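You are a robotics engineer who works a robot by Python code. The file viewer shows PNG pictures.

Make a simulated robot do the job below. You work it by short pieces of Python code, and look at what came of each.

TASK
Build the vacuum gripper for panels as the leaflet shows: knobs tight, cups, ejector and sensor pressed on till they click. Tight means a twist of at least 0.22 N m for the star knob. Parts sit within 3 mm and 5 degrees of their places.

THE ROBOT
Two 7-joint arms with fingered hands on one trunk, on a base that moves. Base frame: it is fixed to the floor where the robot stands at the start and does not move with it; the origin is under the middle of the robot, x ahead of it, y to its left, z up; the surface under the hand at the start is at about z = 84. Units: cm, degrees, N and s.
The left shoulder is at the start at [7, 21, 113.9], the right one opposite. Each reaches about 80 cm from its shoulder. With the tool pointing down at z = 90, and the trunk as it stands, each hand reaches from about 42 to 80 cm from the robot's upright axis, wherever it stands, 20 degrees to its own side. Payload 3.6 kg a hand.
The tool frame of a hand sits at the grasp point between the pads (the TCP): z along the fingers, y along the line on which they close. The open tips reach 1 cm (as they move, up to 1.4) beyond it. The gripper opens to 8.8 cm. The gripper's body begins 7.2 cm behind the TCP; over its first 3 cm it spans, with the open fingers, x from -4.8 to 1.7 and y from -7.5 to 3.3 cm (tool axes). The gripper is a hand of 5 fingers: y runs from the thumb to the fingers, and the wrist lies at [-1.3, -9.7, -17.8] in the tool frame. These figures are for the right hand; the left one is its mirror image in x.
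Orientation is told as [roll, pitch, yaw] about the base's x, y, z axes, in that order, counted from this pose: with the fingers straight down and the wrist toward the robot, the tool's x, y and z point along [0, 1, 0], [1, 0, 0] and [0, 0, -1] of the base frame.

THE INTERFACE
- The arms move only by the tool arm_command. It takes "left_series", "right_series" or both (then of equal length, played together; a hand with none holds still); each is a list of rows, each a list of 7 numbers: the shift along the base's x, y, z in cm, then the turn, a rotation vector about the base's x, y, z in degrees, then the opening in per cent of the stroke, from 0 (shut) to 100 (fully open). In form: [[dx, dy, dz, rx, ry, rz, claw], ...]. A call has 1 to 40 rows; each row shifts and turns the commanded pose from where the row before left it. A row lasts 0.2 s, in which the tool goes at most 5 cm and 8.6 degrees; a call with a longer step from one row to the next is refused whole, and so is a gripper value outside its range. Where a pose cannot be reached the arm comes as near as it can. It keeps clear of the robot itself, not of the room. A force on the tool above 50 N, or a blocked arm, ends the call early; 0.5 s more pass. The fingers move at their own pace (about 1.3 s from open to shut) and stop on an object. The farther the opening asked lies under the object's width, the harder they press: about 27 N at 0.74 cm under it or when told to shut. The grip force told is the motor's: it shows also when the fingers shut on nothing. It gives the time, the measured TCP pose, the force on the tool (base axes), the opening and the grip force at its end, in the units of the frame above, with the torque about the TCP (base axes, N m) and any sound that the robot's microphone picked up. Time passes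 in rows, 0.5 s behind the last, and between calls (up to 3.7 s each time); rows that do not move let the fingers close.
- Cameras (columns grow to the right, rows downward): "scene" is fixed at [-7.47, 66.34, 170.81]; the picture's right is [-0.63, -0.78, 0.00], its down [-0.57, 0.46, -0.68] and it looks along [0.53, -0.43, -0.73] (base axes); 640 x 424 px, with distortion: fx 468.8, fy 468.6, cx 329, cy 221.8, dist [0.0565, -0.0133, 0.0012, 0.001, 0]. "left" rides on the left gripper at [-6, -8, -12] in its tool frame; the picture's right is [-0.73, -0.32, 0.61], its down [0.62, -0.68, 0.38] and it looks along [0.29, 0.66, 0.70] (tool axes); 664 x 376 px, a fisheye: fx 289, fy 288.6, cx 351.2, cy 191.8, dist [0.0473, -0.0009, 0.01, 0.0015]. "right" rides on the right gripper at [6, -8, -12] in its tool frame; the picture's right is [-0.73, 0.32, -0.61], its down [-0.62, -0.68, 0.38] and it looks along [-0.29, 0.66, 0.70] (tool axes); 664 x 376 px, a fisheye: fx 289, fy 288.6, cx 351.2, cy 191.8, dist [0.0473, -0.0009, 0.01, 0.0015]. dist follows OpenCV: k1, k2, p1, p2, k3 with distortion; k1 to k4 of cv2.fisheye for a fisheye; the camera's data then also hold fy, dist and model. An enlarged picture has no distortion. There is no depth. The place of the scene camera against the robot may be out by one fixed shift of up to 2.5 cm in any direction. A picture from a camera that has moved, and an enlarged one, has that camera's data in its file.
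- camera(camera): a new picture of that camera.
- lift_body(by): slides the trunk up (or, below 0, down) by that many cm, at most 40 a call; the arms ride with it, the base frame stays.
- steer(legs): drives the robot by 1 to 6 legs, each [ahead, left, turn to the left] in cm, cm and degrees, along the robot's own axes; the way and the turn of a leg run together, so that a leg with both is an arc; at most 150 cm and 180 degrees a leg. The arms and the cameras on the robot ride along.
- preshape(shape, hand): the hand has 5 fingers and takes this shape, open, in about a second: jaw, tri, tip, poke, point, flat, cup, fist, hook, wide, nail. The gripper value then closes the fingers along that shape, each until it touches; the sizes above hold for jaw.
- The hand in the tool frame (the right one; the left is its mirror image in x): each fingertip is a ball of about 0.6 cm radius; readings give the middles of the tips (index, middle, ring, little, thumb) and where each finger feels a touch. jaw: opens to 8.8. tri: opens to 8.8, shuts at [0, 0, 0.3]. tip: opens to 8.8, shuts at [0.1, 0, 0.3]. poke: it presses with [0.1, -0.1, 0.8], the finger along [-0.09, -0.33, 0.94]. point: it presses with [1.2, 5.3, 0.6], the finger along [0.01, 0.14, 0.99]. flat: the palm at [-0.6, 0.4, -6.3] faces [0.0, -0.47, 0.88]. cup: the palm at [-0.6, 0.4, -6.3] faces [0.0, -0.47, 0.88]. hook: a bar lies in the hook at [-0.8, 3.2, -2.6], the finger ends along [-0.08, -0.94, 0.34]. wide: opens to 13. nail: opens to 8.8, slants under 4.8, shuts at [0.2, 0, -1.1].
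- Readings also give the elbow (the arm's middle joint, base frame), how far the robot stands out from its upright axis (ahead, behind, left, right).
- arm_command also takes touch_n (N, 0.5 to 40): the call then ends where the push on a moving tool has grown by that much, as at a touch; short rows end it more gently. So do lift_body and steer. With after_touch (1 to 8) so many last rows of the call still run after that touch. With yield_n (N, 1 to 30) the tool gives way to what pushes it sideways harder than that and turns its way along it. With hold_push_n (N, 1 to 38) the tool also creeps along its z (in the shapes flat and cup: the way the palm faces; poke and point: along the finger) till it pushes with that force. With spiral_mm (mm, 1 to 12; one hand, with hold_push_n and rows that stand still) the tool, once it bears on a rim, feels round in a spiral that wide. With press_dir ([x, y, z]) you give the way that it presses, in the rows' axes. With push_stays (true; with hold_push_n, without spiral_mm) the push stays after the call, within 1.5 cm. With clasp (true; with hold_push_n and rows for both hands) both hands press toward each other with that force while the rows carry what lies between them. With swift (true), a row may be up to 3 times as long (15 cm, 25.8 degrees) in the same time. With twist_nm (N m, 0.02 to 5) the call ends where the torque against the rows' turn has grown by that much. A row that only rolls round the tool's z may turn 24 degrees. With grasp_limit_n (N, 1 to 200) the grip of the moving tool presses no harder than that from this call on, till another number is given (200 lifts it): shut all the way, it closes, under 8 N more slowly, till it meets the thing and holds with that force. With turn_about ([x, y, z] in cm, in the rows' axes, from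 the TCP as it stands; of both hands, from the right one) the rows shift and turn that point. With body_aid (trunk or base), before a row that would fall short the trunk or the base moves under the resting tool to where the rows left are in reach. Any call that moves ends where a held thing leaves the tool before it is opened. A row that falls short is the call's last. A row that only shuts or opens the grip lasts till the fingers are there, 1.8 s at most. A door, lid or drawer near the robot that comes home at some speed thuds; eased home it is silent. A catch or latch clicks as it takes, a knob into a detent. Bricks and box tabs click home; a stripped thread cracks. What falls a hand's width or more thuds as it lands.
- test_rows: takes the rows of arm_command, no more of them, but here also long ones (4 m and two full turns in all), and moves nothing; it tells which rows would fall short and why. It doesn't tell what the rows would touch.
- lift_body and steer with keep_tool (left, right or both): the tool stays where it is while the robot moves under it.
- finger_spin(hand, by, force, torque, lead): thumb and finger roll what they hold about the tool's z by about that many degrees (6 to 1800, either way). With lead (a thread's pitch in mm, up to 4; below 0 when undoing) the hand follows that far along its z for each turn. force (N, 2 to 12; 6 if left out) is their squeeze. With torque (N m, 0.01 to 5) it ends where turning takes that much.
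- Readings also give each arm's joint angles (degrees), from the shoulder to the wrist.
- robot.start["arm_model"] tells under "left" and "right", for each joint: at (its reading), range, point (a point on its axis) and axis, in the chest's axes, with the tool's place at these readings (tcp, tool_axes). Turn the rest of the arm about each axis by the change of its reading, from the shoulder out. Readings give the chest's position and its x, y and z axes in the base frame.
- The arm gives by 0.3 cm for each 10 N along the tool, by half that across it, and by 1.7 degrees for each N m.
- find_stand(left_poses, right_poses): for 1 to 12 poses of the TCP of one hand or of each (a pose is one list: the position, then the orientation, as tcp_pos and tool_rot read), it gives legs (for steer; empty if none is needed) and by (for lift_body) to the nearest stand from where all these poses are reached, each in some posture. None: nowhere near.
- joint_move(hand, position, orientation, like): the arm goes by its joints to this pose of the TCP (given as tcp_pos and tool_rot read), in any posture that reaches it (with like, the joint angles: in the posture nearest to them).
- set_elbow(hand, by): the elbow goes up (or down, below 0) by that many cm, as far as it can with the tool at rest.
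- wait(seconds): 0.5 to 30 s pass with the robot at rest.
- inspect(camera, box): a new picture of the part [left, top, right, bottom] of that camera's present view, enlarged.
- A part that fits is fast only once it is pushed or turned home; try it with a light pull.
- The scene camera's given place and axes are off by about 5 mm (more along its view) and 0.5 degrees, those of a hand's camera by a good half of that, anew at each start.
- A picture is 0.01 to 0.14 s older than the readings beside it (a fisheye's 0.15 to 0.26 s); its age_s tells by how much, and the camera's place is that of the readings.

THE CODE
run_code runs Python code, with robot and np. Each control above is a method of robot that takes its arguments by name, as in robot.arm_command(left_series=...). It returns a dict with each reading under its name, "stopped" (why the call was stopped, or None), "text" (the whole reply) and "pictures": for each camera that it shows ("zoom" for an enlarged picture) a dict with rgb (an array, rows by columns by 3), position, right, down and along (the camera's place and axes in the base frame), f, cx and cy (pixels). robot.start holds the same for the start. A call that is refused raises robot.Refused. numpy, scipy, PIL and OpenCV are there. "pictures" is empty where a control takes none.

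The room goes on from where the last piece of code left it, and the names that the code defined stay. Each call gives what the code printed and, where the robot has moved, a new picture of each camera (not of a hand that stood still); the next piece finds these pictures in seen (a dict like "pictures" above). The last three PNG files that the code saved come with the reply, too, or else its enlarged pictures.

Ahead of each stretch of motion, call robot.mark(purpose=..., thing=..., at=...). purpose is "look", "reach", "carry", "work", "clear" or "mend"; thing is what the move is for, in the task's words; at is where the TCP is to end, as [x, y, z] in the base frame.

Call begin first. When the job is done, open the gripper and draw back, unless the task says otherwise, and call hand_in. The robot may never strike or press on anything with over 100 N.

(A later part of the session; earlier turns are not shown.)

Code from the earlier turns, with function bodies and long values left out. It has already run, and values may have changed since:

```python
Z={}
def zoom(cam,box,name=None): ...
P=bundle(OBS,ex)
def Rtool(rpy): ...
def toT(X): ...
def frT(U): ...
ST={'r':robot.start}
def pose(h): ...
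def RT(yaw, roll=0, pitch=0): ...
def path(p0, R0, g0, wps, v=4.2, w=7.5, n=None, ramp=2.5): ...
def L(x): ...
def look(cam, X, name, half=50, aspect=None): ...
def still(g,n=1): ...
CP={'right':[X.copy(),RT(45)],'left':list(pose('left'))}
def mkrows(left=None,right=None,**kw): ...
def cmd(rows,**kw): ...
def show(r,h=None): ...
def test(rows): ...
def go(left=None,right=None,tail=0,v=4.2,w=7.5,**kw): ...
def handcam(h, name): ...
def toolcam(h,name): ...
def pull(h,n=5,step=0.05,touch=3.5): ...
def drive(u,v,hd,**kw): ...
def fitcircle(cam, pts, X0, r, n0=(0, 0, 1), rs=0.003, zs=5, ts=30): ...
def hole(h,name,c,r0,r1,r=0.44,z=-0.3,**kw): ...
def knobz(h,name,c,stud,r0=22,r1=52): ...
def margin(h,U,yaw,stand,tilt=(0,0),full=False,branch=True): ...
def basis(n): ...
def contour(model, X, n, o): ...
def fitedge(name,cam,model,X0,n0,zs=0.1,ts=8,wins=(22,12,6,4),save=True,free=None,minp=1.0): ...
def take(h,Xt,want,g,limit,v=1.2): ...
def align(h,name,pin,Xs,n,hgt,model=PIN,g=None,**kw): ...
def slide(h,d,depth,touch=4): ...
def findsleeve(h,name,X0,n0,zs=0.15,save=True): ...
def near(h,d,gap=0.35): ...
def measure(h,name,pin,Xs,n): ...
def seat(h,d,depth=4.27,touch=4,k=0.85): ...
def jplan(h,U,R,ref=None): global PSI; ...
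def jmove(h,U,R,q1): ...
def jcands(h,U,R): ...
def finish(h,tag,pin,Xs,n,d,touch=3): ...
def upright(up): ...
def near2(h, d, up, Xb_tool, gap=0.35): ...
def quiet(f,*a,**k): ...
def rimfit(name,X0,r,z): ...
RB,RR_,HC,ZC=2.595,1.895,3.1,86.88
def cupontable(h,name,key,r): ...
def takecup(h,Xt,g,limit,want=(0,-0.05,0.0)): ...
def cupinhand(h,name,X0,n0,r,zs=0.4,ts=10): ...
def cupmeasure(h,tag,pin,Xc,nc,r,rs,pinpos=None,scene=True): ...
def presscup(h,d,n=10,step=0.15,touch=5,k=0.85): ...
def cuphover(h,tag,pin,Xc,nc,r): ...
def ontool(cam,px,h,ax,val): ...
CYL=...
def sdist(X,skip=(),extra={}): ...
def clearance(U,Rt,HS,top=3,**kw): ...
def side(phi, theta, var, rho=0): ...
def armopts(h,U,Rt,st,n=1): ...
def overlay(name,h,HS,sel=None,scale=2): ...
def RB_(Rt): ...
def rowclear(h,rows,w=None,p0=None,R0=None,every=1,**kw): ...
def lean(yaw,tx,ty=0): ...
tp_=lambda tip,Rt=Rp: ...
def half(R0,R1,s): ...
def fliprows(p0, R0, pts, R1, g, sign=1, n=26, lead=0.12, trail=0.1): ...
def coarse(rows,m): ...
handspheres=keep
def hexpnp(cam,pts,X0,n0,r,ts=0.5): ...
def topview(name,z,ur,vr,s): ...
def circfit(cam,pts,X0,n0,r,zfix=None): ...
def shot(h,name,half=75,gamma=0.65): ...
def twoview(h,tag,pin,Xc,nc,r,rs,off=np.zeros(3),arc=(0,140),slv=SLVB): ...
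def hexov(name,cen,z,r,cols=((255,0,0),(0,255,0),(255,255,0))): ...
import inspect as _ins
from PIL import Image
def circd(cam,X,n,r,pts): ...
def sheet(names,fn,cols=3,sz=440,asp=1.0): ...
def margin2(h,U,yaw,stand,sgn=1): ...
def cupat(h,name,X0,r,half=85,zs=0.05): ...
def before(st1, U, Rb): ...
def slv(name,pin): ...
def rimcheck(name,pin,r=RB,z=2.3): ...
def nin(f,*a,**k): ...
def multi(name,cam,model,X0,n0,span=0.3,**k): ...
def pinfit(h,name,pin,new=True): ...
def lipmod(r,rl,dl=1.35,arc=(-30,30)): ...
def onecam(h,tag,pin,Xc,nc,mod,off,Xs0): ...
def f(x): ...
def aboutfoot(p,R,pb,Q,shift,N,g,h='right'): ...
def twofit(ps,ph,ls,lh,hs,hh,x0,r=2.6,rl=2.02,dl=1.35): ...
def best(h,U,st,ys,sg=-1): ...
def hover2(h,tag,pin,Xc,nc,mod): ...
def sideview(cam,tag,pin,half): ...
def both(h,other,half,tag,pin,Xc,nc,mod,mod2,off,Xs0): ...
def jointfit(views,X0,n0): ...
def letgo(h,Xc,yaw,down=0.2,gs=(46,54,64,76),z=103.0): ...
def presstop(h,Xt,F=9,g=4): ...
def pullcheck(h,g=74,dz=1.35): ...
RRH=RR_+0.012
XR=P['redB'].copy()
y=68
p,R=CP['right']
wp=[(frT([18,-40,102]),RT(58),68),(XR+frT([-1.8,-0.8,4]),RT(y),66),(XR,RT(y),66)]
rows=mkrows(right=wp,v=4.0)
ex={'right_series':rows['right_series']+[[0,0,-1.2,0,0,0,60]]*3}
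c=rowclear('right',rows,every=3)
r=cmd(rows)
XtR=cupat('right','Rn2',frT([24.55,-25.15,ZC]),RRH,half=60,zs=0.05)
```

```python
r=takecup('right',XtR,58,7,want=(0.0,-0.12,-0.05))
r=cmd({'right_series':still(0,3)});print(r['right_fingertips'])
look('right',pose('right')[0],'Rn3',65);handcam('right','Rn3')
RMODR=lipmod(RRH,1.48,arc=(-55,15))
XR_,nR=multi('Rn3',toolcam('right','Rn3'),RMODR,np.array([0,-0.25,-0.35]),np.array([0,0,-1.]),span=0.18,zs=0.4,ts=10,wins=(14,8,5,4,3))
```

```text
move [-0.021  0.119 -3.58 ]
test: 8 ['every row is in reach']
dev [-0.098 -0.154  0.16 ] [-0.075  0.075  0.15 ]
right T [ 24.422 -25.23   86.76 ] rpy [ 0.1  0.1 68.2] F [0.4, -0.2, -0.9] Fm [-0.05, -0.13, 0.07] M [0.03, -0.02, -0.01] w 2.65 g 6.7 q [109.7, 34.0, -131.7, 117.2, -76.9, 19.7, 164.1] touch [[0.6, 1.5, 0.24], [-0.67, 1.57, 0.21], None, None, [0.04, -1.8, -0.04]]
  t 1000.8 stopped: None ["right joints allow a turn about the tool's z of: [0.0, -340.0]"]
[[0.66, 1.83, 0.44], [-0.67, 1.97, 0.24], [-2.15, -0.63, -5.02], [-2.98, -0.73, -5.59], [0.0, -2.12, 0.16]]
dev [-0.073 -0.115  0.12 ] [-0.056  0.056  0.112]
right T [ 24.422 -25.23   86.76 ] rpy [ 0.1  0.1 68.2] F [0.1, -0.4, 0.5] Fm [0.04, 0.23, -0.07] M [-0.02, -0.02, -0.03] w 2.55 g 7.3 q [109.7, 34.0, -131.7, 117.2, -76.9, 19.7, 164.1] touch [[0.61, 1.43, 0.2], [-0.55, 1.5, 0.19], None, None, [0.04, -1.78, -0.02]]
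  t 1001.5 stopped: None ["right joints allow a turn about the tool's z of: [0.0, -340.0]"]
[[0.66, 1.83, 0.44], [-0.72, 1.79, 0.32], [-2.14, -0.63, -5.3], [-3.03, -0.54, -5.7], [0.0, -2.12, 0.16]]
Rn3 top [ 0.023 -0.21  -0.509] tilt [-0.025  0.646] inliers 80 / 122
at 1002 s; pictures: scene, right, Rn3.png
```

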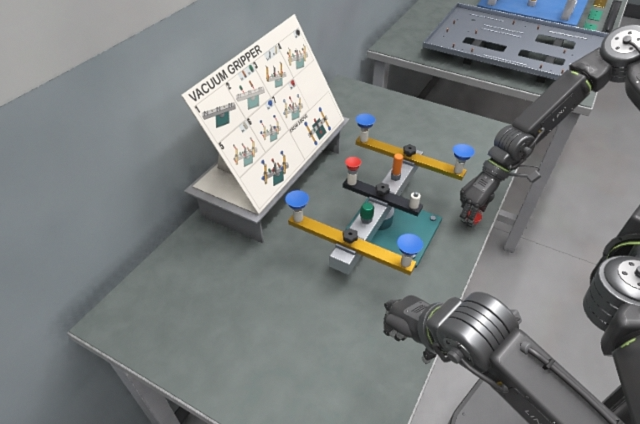

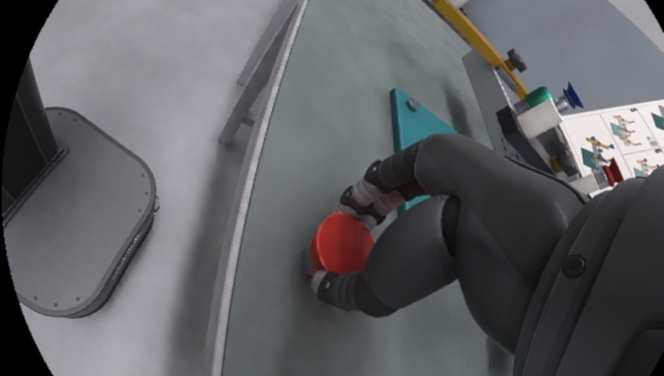

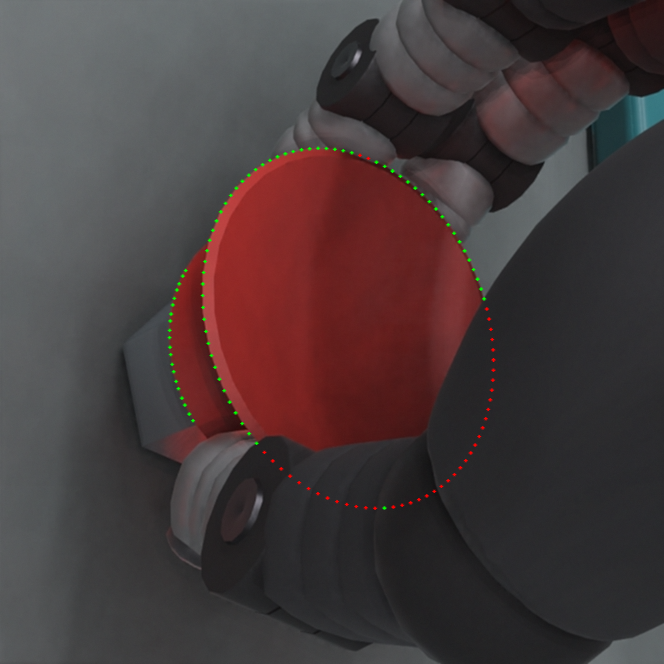

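```python
del CYL['redB']
robot.mark(purpose='carry',thing='red cup',at=L(P['MN']+[0,0,5.1]))
p,R=CP['right'];y=68
Rh=upright(RT(y)@nR)@RT(y);XL=P['MN']+[0,0,2.5+HC]-Rh@XR_
wp=[(p+[0,0,3],None,0),(p+frT([-0.3,1.5,11]),None,0),(frT([28,-19.5,104.6]),Rh,0),(XL+frT([-2.5,-1.2,1.2]),Rh,0),(XL,Rh,0)]
rows=mkrows(right=wp,v=2.6,w=6);ex={'right_series':rows['right_series']+[[0,0,-1,0,0,0,0]]*4};assert test(ex)
c=rowclear('right',rows,w=3,every=3);assert c>1.5
rows['right_series']+=still(0,2)
r=cmd(rows);print(toT(r['right_elbow']),r['right_fingertips'])
XR_,nR,dR,upR,XpMN,offR=hover2('right','n4','MN',XR_,nR,RMODR)
```

```text
test: 19 ['every row is in reach']
0 [ 24.5 -25.1  87.2] [(2.48, 'RN', 'palm'), (2.5, 'table', 'thumb')]
3 [ 24.2 -24.7  93.7] [(3.26, 'RN', 'palm'), (5.47, 'barR', 'little')]
6 [ 25.  -22.5 100.8] [(6.49, 'RN', 'little'), (9.65, 'barR', 'thumb')]
9 [ 29.3 -18.5 104.6] [(8.24, 'MN', 'index'), (8.84, 'RN', 'thumb')]
12 [ 35.7 -14.6 104.5] [(5.25, 'MN', 'index'), (9.46, 'barM', 'thumb')]
14 [ 37.3 -13.8 103.5] [(4.22, 'MN', 'thumb'), (8.44, 'barM', 'thumb')]
dev [ 0.047 -0.106 -0.141] [-0.146 -0.075  0.099]
right T [ 37.351 -13.926 103.34 ] rpy [-0.1 -0.5 68.1] F [0.0, 0.6, -0.8] Fm [0.39, 0.41, -0.19] M [-0.01, -0.01, -0.01] w 2.52 g 7.2 q [112.4, 11.5, -108.0, 81.3, -50.4, 46.1, 153.9] touch [[0.62, 1.34, 0.19], [-0.7, 1.43, 0.24], None, None, [-0.07, -1.71, 0.06]]
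  t 1005.2 stopped: None ["right joints allow a turn about the tool's z of: [40.0, -40.0]"]
[ 13.687 -43.731 124.25 ] [[0.73, 1.71, 0.41], [-0.72, 1.79, 0.32], [-2.05, -0.38, -5.53], [-3.08, -0.43, -5.85], [0.0, -2.12, 0.16]]
Rn4p top [39.965  0.945 98.363] tilt [-0.071 -0.165] inliers 78 / 103 
Rn4p top [39.903  0.965 98.359] tilt [ 0.027 -0.005] inliers 99 / 103 
sleeve [ 37.433 -14.03   98.363] pin [ 37.384 -13.988  98.359] known [ 37.202 -14.011  98.387]
Rn4c top [ 0.019 -0.218 -0.563] tilt [1.488 1.192] inliers 81 / 122 
foot [ 37.434 -14.146 100.886] lean [-1.288  1.223] move [-0.05   0.158 -2.528]
at 1005 s; pictures: scene, right, Rn4p.png, Rn4c.png
```

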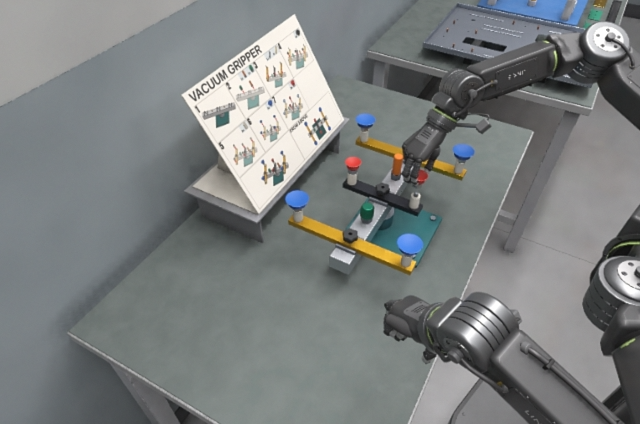

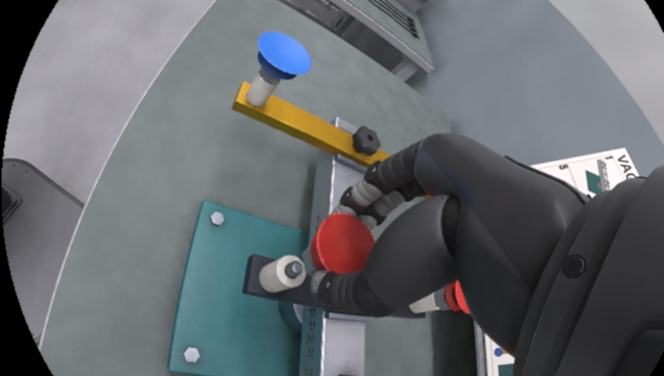

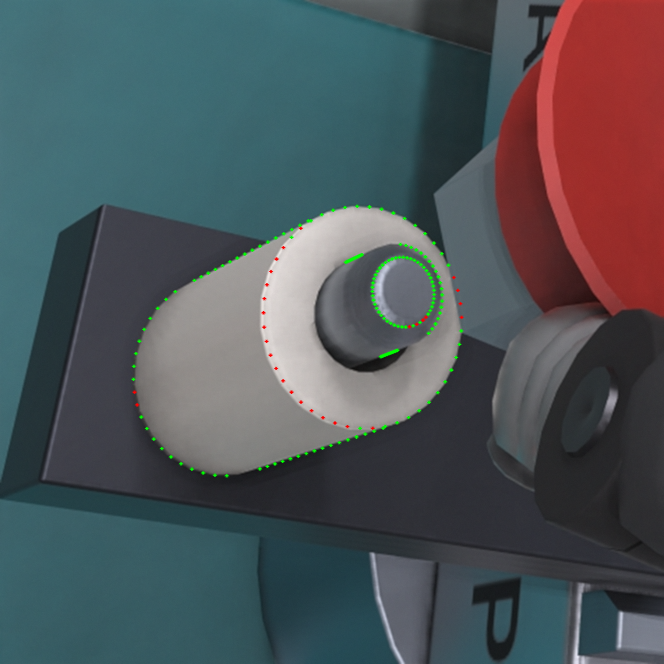

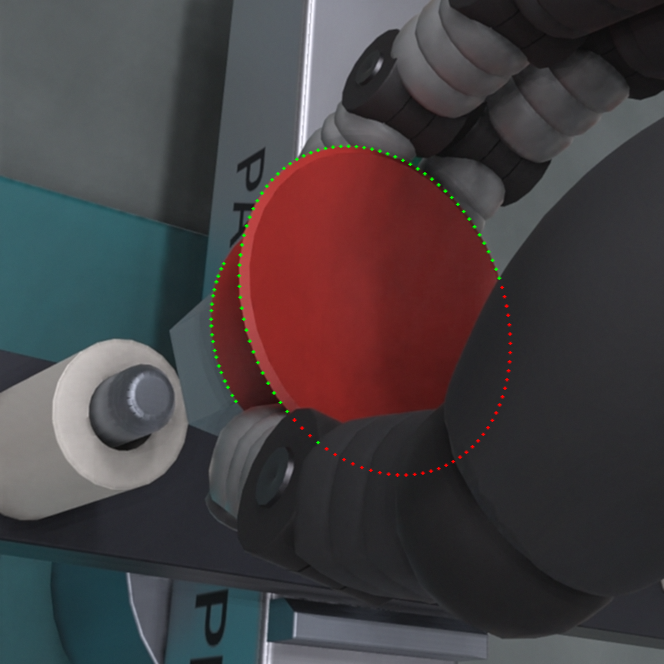

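```python
p=CP['right'][0];tgt=p+(dR+frT([-0.06,-0.04,0]))*[0.8,0.8,1]+[0,0,0.5]
go(right=[(p+(tgt-p)*[1,1,.55],None,None),(tgt,None,None)],v=0.8,tail=2)
RMODS=[('c',0,RR_,(0,150)),('c',0,RR_,(3,153)),('c',1.35,1.475,(-10,75)),('c',1.35,1.475,(-7,78))]
XR_,nR,dR,upR=both('right','scene',24,'n5','MN',XR_,nR,RMODR,RMODS,offR,XpMN)
Image.open('Sn5s.png').resize((1280,844),Image.LANCZOS).save('Sn5s.png')
```

```text
test: 8 ['every row is in reach']
dev [-0.027  0.069  0.002] [-0.009 -0.156  0.073]
right T [ 37.201 -13.683 101.42 ] rpy [-0.2 -0.6 68.1] F [-0.4, 0.0, -0.2] Fm [0.29, 0.19, -0.32] M [0.01, -0.01, -0.02] w 2.52 g 6.8 q [111.2, 11.7, -109.4, 82.9, -51.7, 43.4, 154.3] touch [[0.57, 1.42, 0.16], [-0.53, 1.44, 0.18], None, None, [0.05, -1.64, 0.09]]
  t 1006.9 stopped: None ["right joints allow a turn about the tool's z of: [30.0, -40.0]"]
Rn5 top [39.873  0.873 98.358] tilt [ 0.002 -0.   ] inliers 53 / 53 
one camera: move [ 0.129  0.05  -0.576] lean [-1.4    1.343]
joint fit [(74, 122), (65, 66)]
two cameras: move [ 0.007 -0.123 -0.316] lean [-1.139  0.584]
at 1007 s; pictures: scene, right, Rn5.png, Sn5s.png
```

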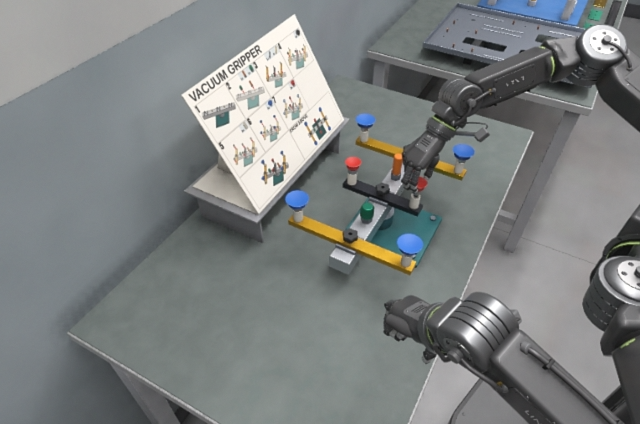

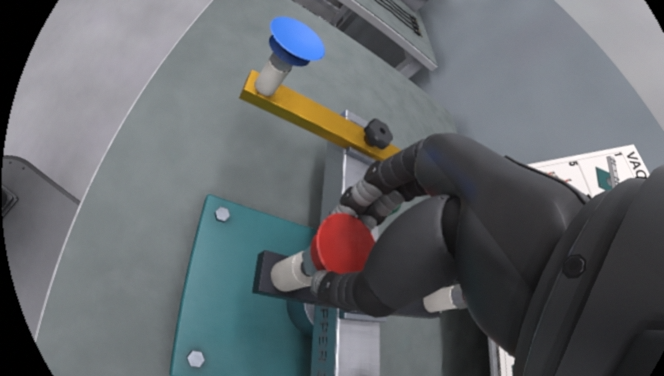

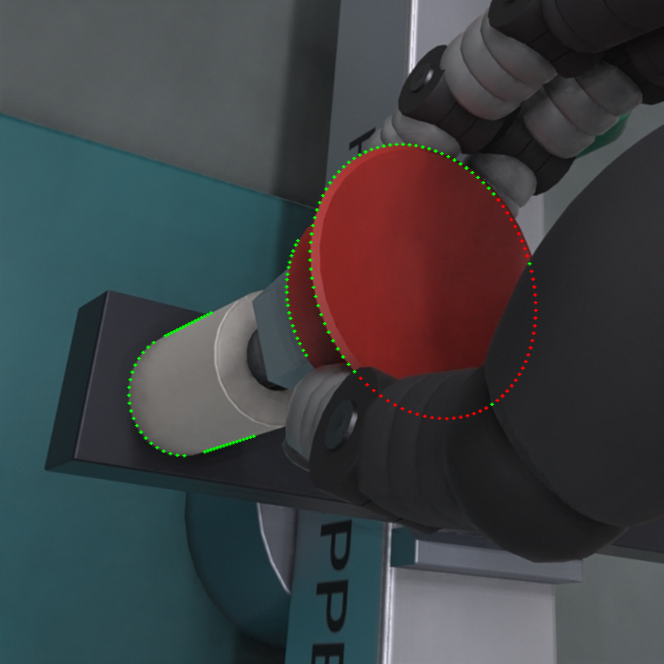

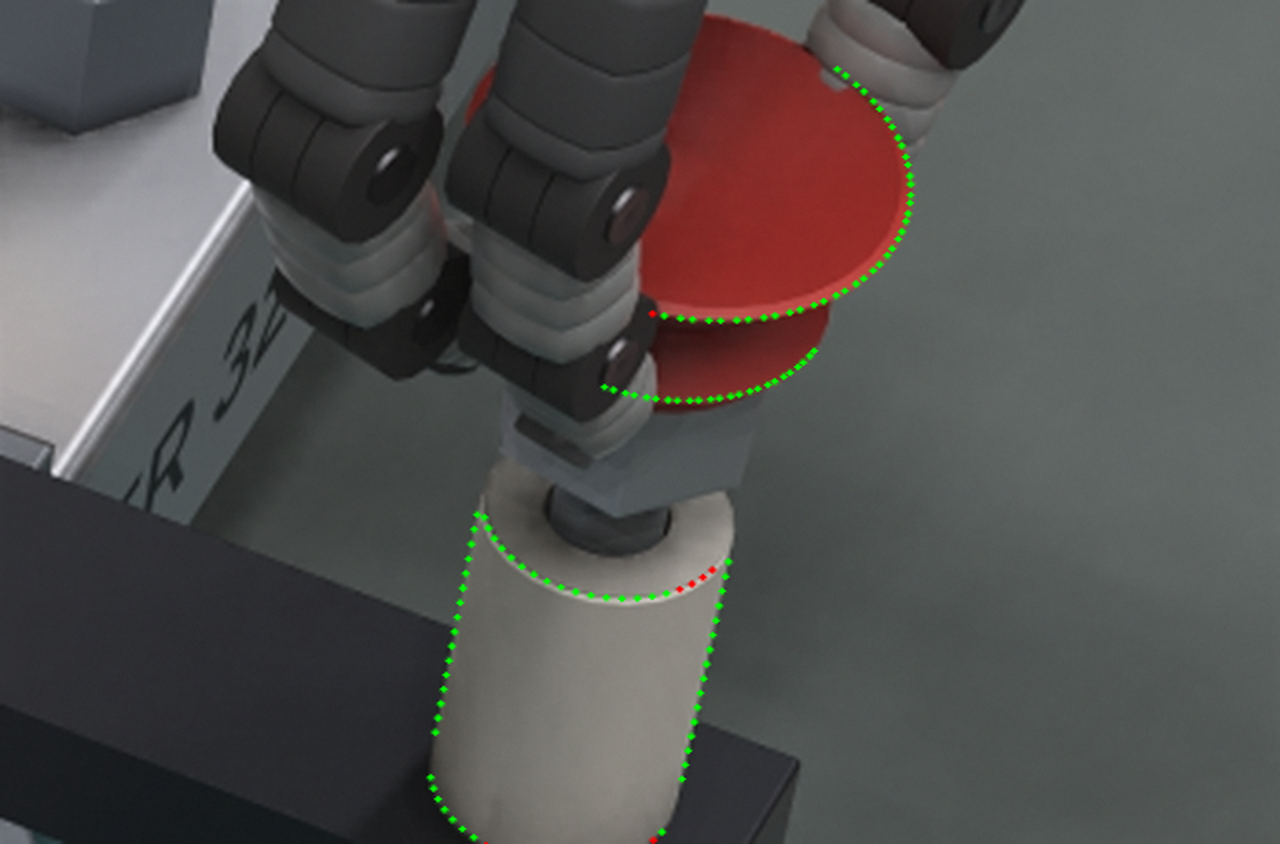

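```python
dd=frT([0.0,-0.10,0])
r=cmd({'right_series':[L([dd[0],dd[1],0,0,0,0,0])]+[[0,0,-0.13,0,0,0,0]]*6+still(0,1)},touch_n=2.5);print(r['right_fingertips'])
XR_,nR,dR,upR=both('right','scene',24,'n6','MN',XR_,nR,RMODR,RMODS,offR,XpMN)
```

```text
dev [0.012 0.05  0.112] [-0.007 -0.117  0.055]
right T [ 37.236 -13.783 100.75 ] rpy [-0.2 -0.6 68.1] F [0.2, -1.2, -0.5] Fm None M [0.02, 0.03, 0.0] w 2.52 g 6.6 q [110.4, 11.6, -109.8, 82.7, -52.1, 42.7, 153.9] touch [[0.58, 1.3, 0.25], [-0.64, 1.39, 0.17], None, None, [-0.03, -1.75, 0.14]]
  t 1008.8 stopped: None ["right joints allow a turn about the tool's z of: [30.0, -50.0]"]
[[0.73, 1.71, 0.41], [-0.72, 1.79, 0.32], [-2.05, -0.38, -5.53], [-3.08, -0.43, -5.85], [0.0, -2.12, 0.16]]
Rn6 top [39.81   0.81  98.346] tilt [0.002 0.006] inliers 53 / 53 
one camera: move [0.007 0.039 0.382] lean [0.646 0.809]
joint fit [(73, 122), (65, 66)]
two cameras: move [-0.035 -0.034  0.5  ] lean [0.911 0.571]
at 1009 s; pictures: scene, right, Rn6.png, Sn6s.png
```

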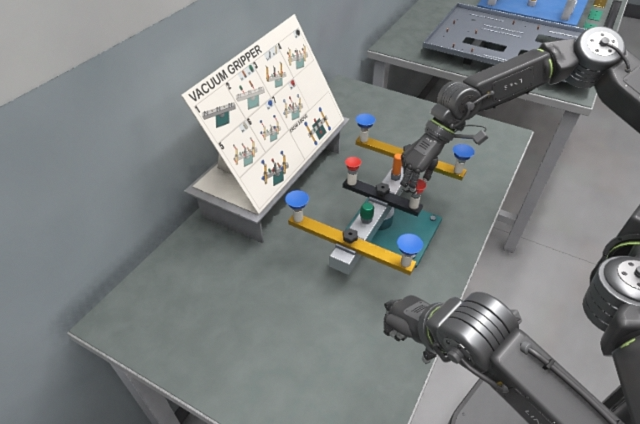

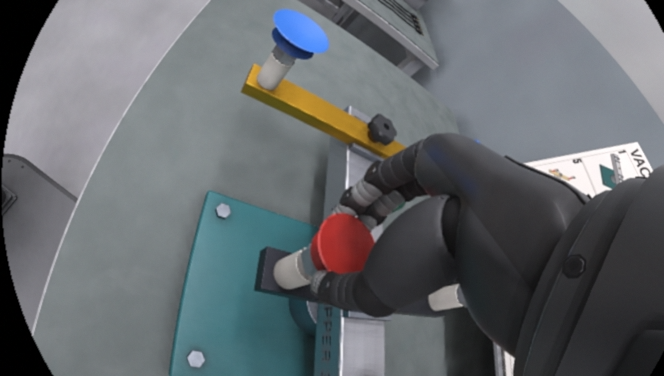

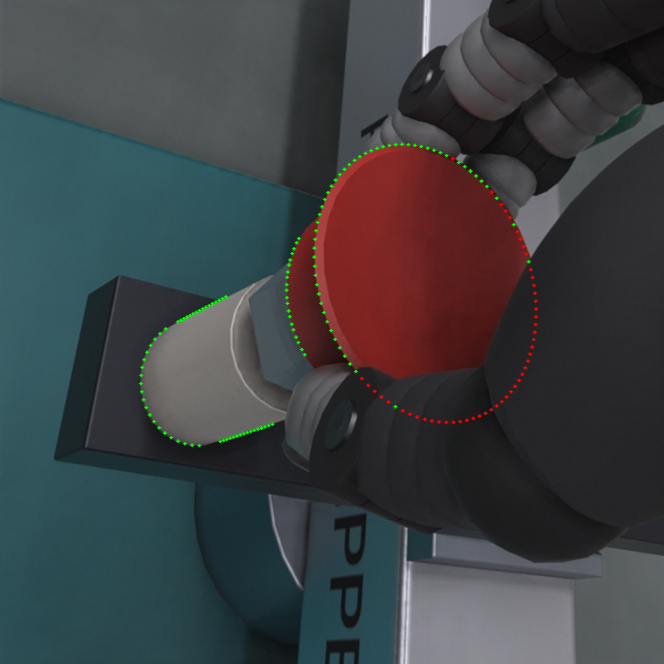

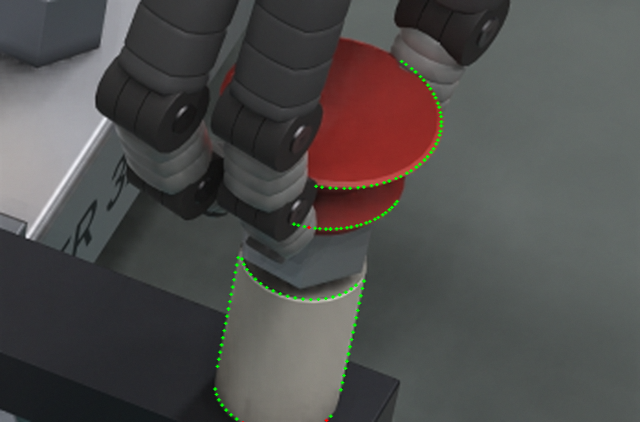

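```python
robot.mark(purpose='work',thing='red cup',at=L(pose('right')[0]-[0,0,0.5]))
r=cmd({'right_series':[[0,0,-0.08,0,0,0,0]]*7+still(0,1)},touch_n=6,grasp_limit_n=10);print(r['right_fingertips'])
sideview('scene','n7','MN',24)
look('right',pose('right')[0]-[0,0,1.8],'Rn7',80);Image.fromarray(Z['Rn7']['rgb']).save('Rn7.png')
```

```text
dev [0.133 0.052 0.154] [ 0.095 -0.088  0.141]
right T [ 37.361 -13.769 100.26 ] rpy [-0.2 -0.7 68.2] F [0.1, 0.5, 3.4] Fm None M [-0.04, -0.02, -0.01] w 2.31 g 10.0 q [110.0, 11.6, -110.1, 82.9, -52.3, 42.2, 153.9] touch [[0.63, 1.26, 0.17], [-0.68, 1.3, 0.24], None, None, [0.14, -1.68, 0.14]]
  t 1010.5 stopped: None ["right joints allow a turn about the tool's z of: [30.0, -50.0]"]
[[0.67, 1.56, 0.34], [-0.81, 1.66, 0.29], [-2.05, -0.38, -5.53], [-3.08, -0.43, -5.85], [0.11, -2.1, 0.29]]
at 1011 s; pictures: scene, right, Sn7s.png, Rn7.png
```

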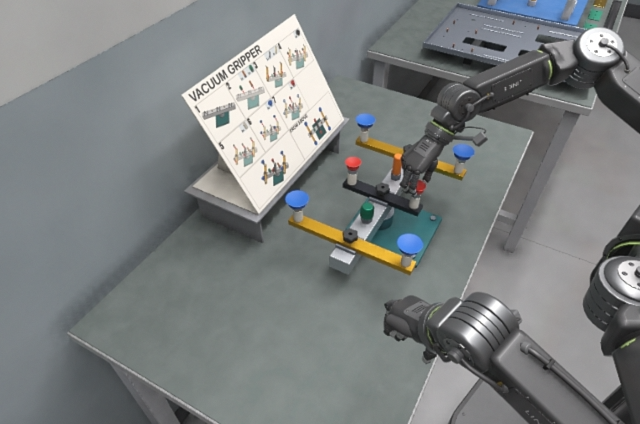

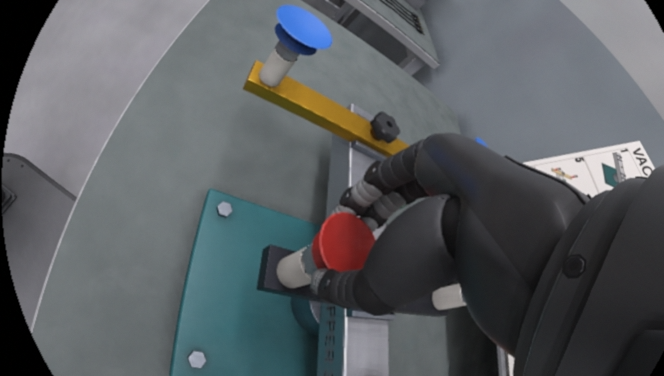

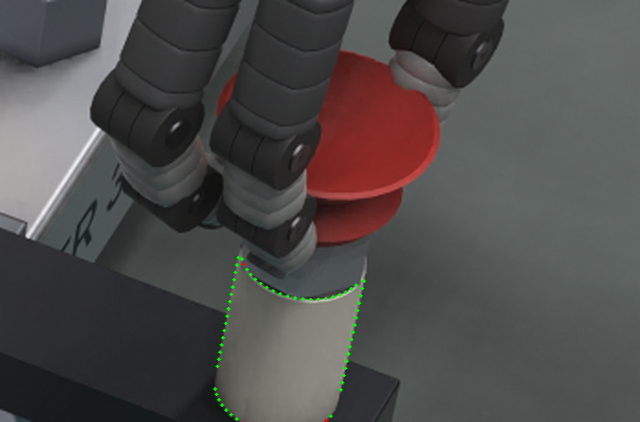

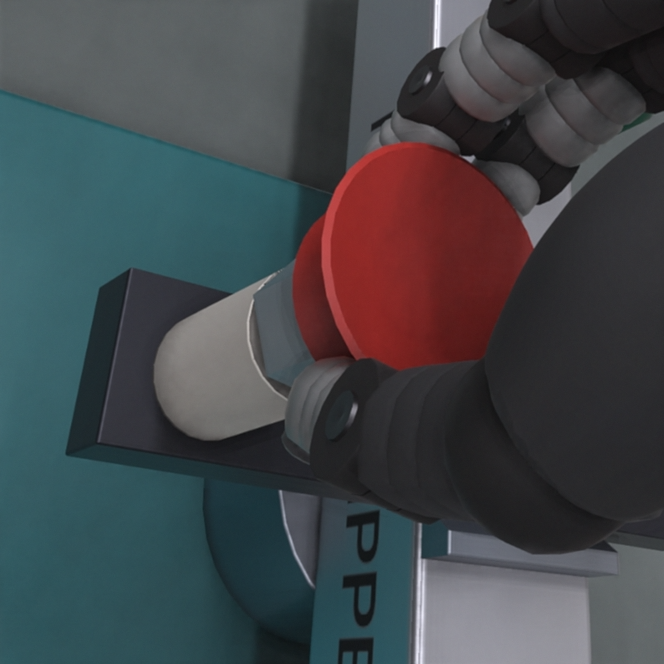

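```python
r=cmd({'right_series':[[0,0,-0.08,0,0,0,0]]*4+still(0,1)},touch_n=6,grasp_limit_n=12);print(r['right_fingertips'])
sideview('scene','n8','MN',24)
look('right',pose('right')[0]-[0,0,1.8],'Rn8',80);Image.fromarray(Z['Rn8']['rgb']).save('Rn8.png')
```

```text
dev [-0.043  0.032  0.145] [ 0.071 -0.066  0.106]
right T [ 37.218 -13.776  99.97 ] rpy [-0.2 -0.7 68.2] F [-0.8, 1.8, 5.3] Fm None M [0.01, -0.01, 0.01] w 2.29 g 11.8 q [109.9, 11.7, -110.3, 83.2, -52.5, 41.8, 153.9] touch [[0.71, 1.24, 0.19], [-0.71, 1.33, 0.13], None, None, [-0.09, -1.57, 0.09]]
  t 1011.7 stopped: None ["right joints allow a turn about the tool's z of: [30.0, -50.0]", 'heard: snap']
[[0.75, 1.45, 0.29], [-0.77, 1.59, 0.33], [-2.05, -0.38, -5.53], [-3.08, -0.43, -5.85], [-0.08, -1.99, 0.23]]
at 1012 s; pictures: scene, Sn8s.png, Rn8.png
```

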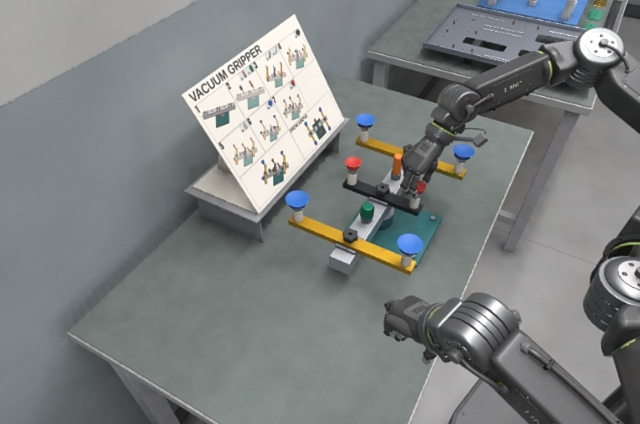

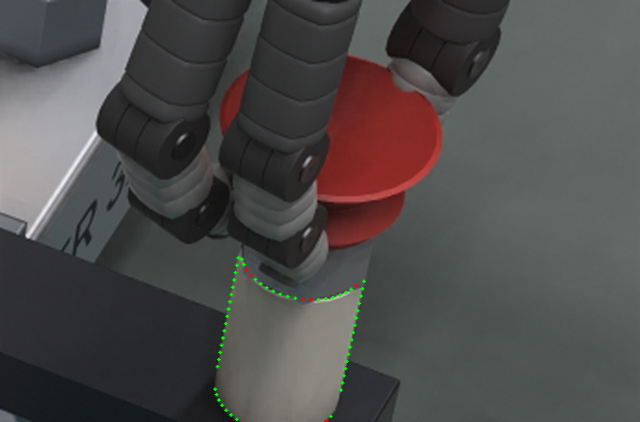

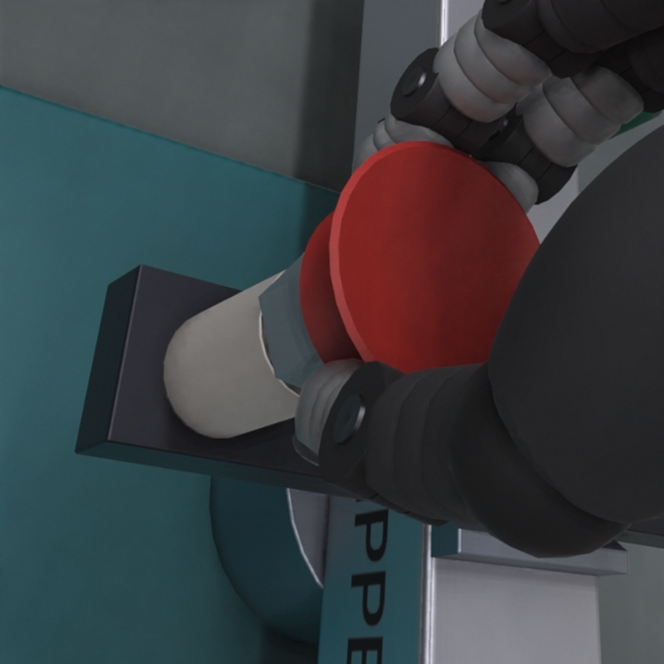

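```python
r=pull('right',n=14,step=0.06,touch=9)
sideview('scene','n9','MN',24)
```

```text
resync [-0.077  0.02  -0.581] [-0.047 -0.05   0.179]
right T [ 37.173 -13.779 100.12 ] rpy [-0.2 -0.6 68.3] F [-2.8, -1.4, -3.5] Fm None M [0.01, 0.03, 0.04] w 2.11 g 11.5 q [109.9, 11.6, -110.2, 83.0, -52.3, 42.1, 153.8] touch [[0.64, 1.15, 0.16], [-0.71, 1.34, 0.21], None, None, [-0.03, -1.72, 0.06]]
  t 1015.1 stopped: stopped in row 14 (right hand): the force on the tool changed by as much as was asked; the commanded pose now lies on the row's line, as far along as the tool got ["right joints allow a turn about the tool's z of: [30.0, -50.0]", "stopped in row 14 (right hand): the force on the tool changed by as much as was asked; the commanded pose now lies on the row's line, as far along as the tool got"]
rose 0.15
at 1015 s; pictures: scene, Sn9s.png
```

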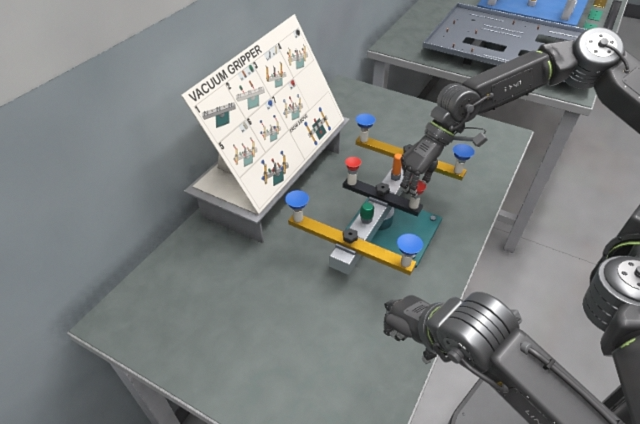

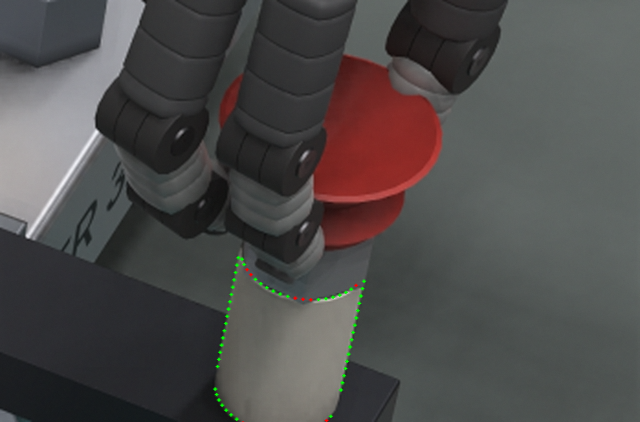

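```python
CYL['MN']=((37.2,-14.0),1.9,(94,100.7))
p,R=CP['right']
rows={'right_series':still(45,1)+still(66,1)+path(p,R,66,[(p+[0,0,3.6],None,66),(frT([32,-19,108]),None,75),(frT([18,-40,108]),RT(62),100)],v=4.2)}
assert test(rows);c=rowclear('right',rows,every=3)
robot.mark(purpose='clear',thing='red cup',at=L(frT([18,-40,108])))
r=cmd(rows)
names=[]
for pin,rr,hf in (('LN',RB,30),('LF',RB,26),('RN',RB,25),('RF',RB,22),('MN',RR_,25),('MF',RR_,23)):
    nm='Sz'+pin;look('scene',P[pin]+[0,0,0.2],nm,hf);rimcheck(nm,pin,r=rr);names.append(nm)
sheet(names,'Sall.png',cols=3,sz=500,asp=0.66)
a=zoom('scene',[275,100,495,285],'Sfin');Image.fromarray(a['rgb']).resize((1100,int(1100*a['rgb'].shape[0]/a['rgb'].shape[1])),Image.LANCZOS).save('Sfin.png')
a=zoom('scene',[270,98,350,160],'Sleaf');Image.fromarray(a['rgb']).save('Sleaf.png')
```

```text
test: 14 ['every row is in reach']
0 [ 37.2 -13.8 100.1] [(-0.12, 'MN', 'thumb'), (5.1, 'barM', 'thumb')]
3 [ 37.2 -13.8 103.3] [(2.05, 'MN', 'thumb'), (8.34, 'barM', 'thumb')]
6 [ 30.5 -20.9 108. ] [(7.63, 'MN', 'index'), (7.76, 'RN', 'thumb')]
9 [ 23.6 -30.5 108. ] [(8.5, 'RN', 'index'), (14.3, 'barR', 'index')]
12 [ 18.4 -39.3 108. ] [(11.28, 'RN', 'index'), (16.25, 'barR', 'index')]
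13 [ 18. -40. 108.] [(11.72, 'RN', 'index'), (16.55, 'barR', 'index')]
dev [ 0.174 -0.156  0.09 ] [ 0.309  0.067 -0.2  ]
right T [ 18.174 -40.156 108.09 ] rpy [ 0.1 -0.3 61.8] F [0.9, 0.4, 0.7] Fm None M [-0.01, 0.01, -0.02] w 8.66 g 0.0 q [130.2, 71.9, -111.5, 121.7, -52.7, 65.4, 149.5] touch None
  t 1020.3 stopped: None ["right joints allow a turn about the tool's z of: [20.0, -50.0]"]
LN rim-sleeve at the clicked height [-0.04   0.085  2.3  ] lean [ 0.092 -0.062]
LF rim-sleeve at the clicked height [-0.043  0.062  2.3  ] lean [ 0.076 -0.135]
RN rim-sleeve at the clicked height [0.006 0.04  2.3  ] lean [ 0.104 -0.191]
RF rim-sleeve at the clicked height [-0.027  0.023  2.3  ] lean [ 0.156 -0.151]
MN rim-sleeve at the clicked height [-0.042  0.12   2.3  ] lean [ 0.1   -0.137]
MF rim-sleeve at the clicked height [-0.039 -0.001  2.3  ] lean [ 0.066 -0.042]
at 1020 s; pictures: scene, right, Sall.png, Sfin.png, Sleaf.png
```

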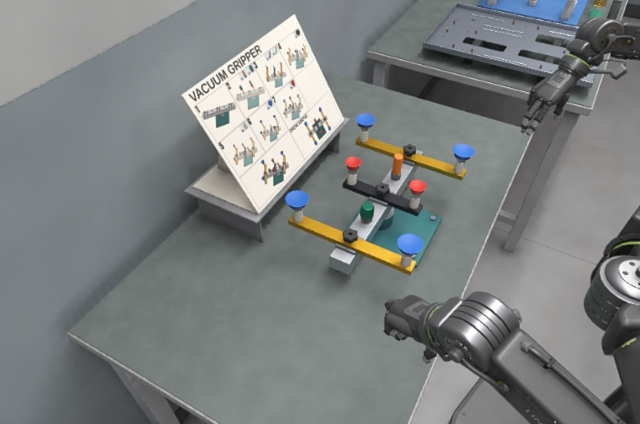

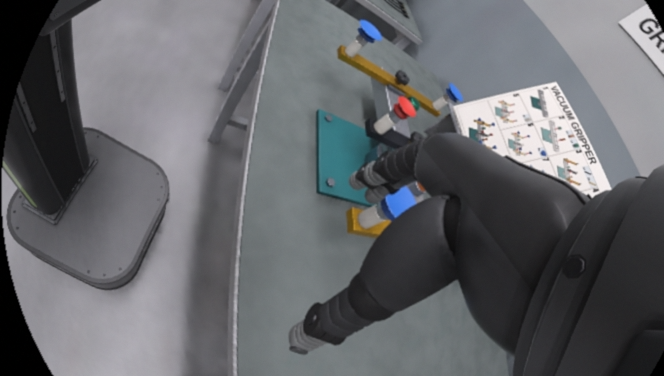

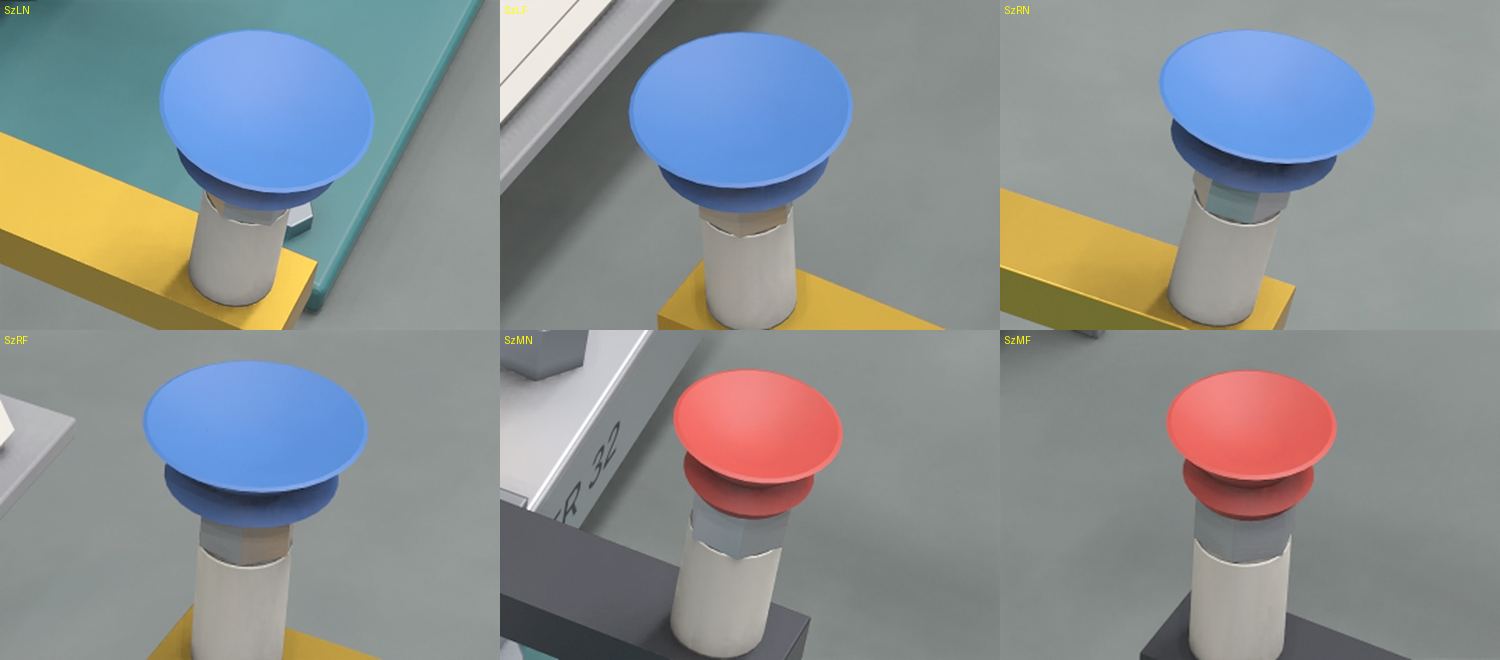

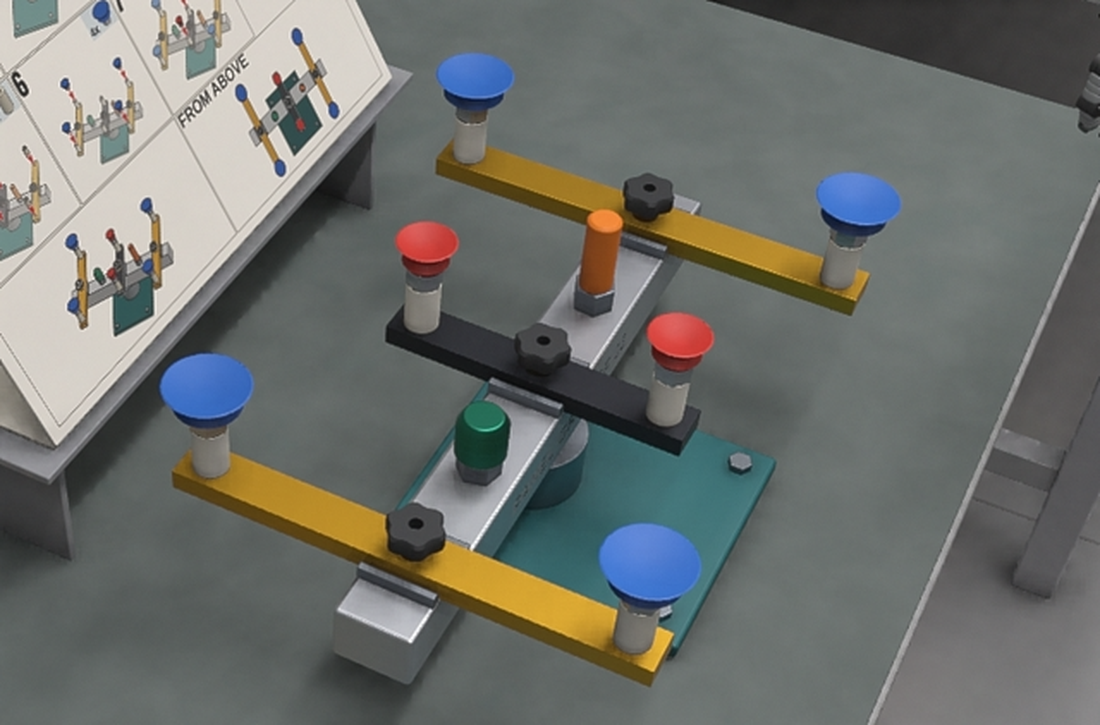

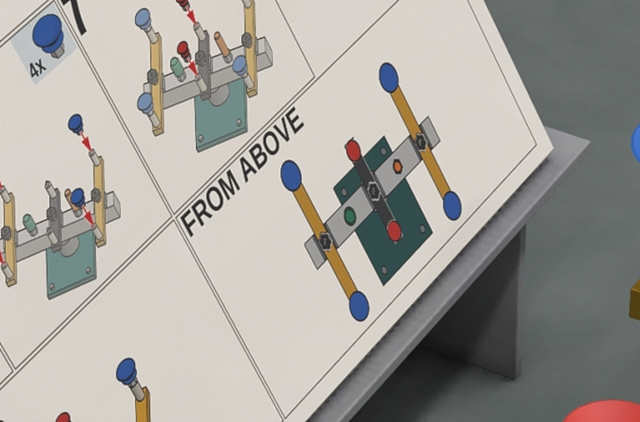

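```python
for pin in ('LN','LF','RN','RF','MN','MF'):
    print(pin,'sleeve against the pin as measured earlier',toT(slv('Sz'+pin,pin)-P[pin]).round(2))
for nm,U in (('SkL',[45.52,2.8,95]),('SkM',[45.45,-14.13,95]),('SkR',[45.45,-31.17,95])): look('scene',frT(U),nm,20)
sheet(['SkL','SkM','SkR'],'Sknobs.png',cols=3,sz=500,asp=0.66)
show(ST['r'])
```

```text
LN sleeve against the pin as measured earlier [ 0.05 -0.14 -0.  ]
LF sleeve against the pin as measured earlier [ 0.05  0.18 -0.  ]
RN sleeve against the pin as measured earlier [-0.03 -0.03 -0.  ]
RF sleeve against the pin as measured earlier [-0.01  0.13 -0.  ]
MN sleeve against the pin as measured earlier [ 0.09 -0.05 -0.  ]
MF sleeve against the pin as measured earlier [ 0.05  0.09 -0.  ]
left T [ 23.531  25.827 106.94 ] rpy [  0.3   0.1 -29.8] F [0.2, 0.1, 0.6] Fm None M [-0.01, 0.01, 0.03] w 6.26 g 0.0 q [84.2, 128.8, -64.2, 126.8, 114.8, -68.6, -14.5] touch None
right T [ 18.174 -40.156 108.09 ] rpy [ 0.1 -0.3 61.8] F [0.9, 0.4, 0.7] Fm None M [-0.01, 0.01, -0.02] w 8.66 g 0.0 q [130.2, 71.9, -111.5, 121.7, -52.7, 65.4, 149.5] touch None
  t 1020.3 stopped: None ["right joints allow a turn about the tool's z of: [20.0, -50.0]"]
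at 1020 s; pictures: Sknobs.png
```

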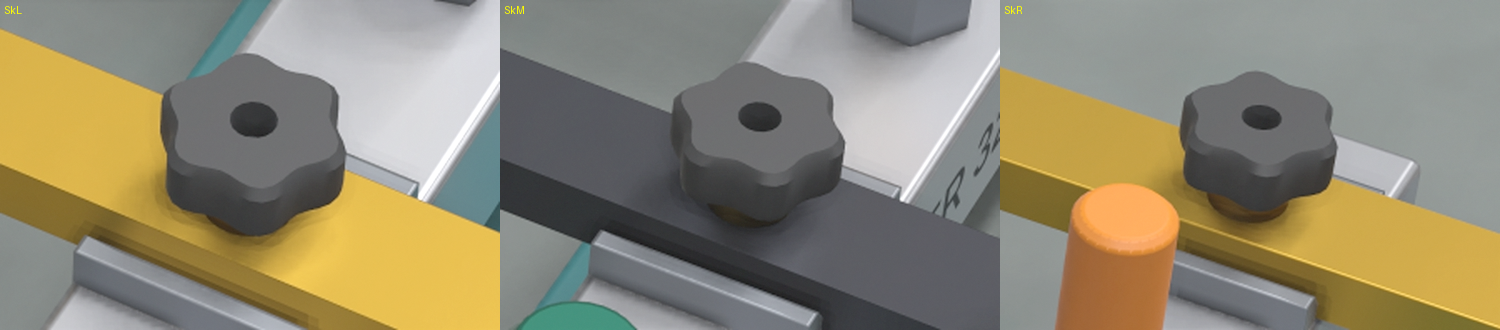

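Request:
hand_in()

```text
Handed in.
```

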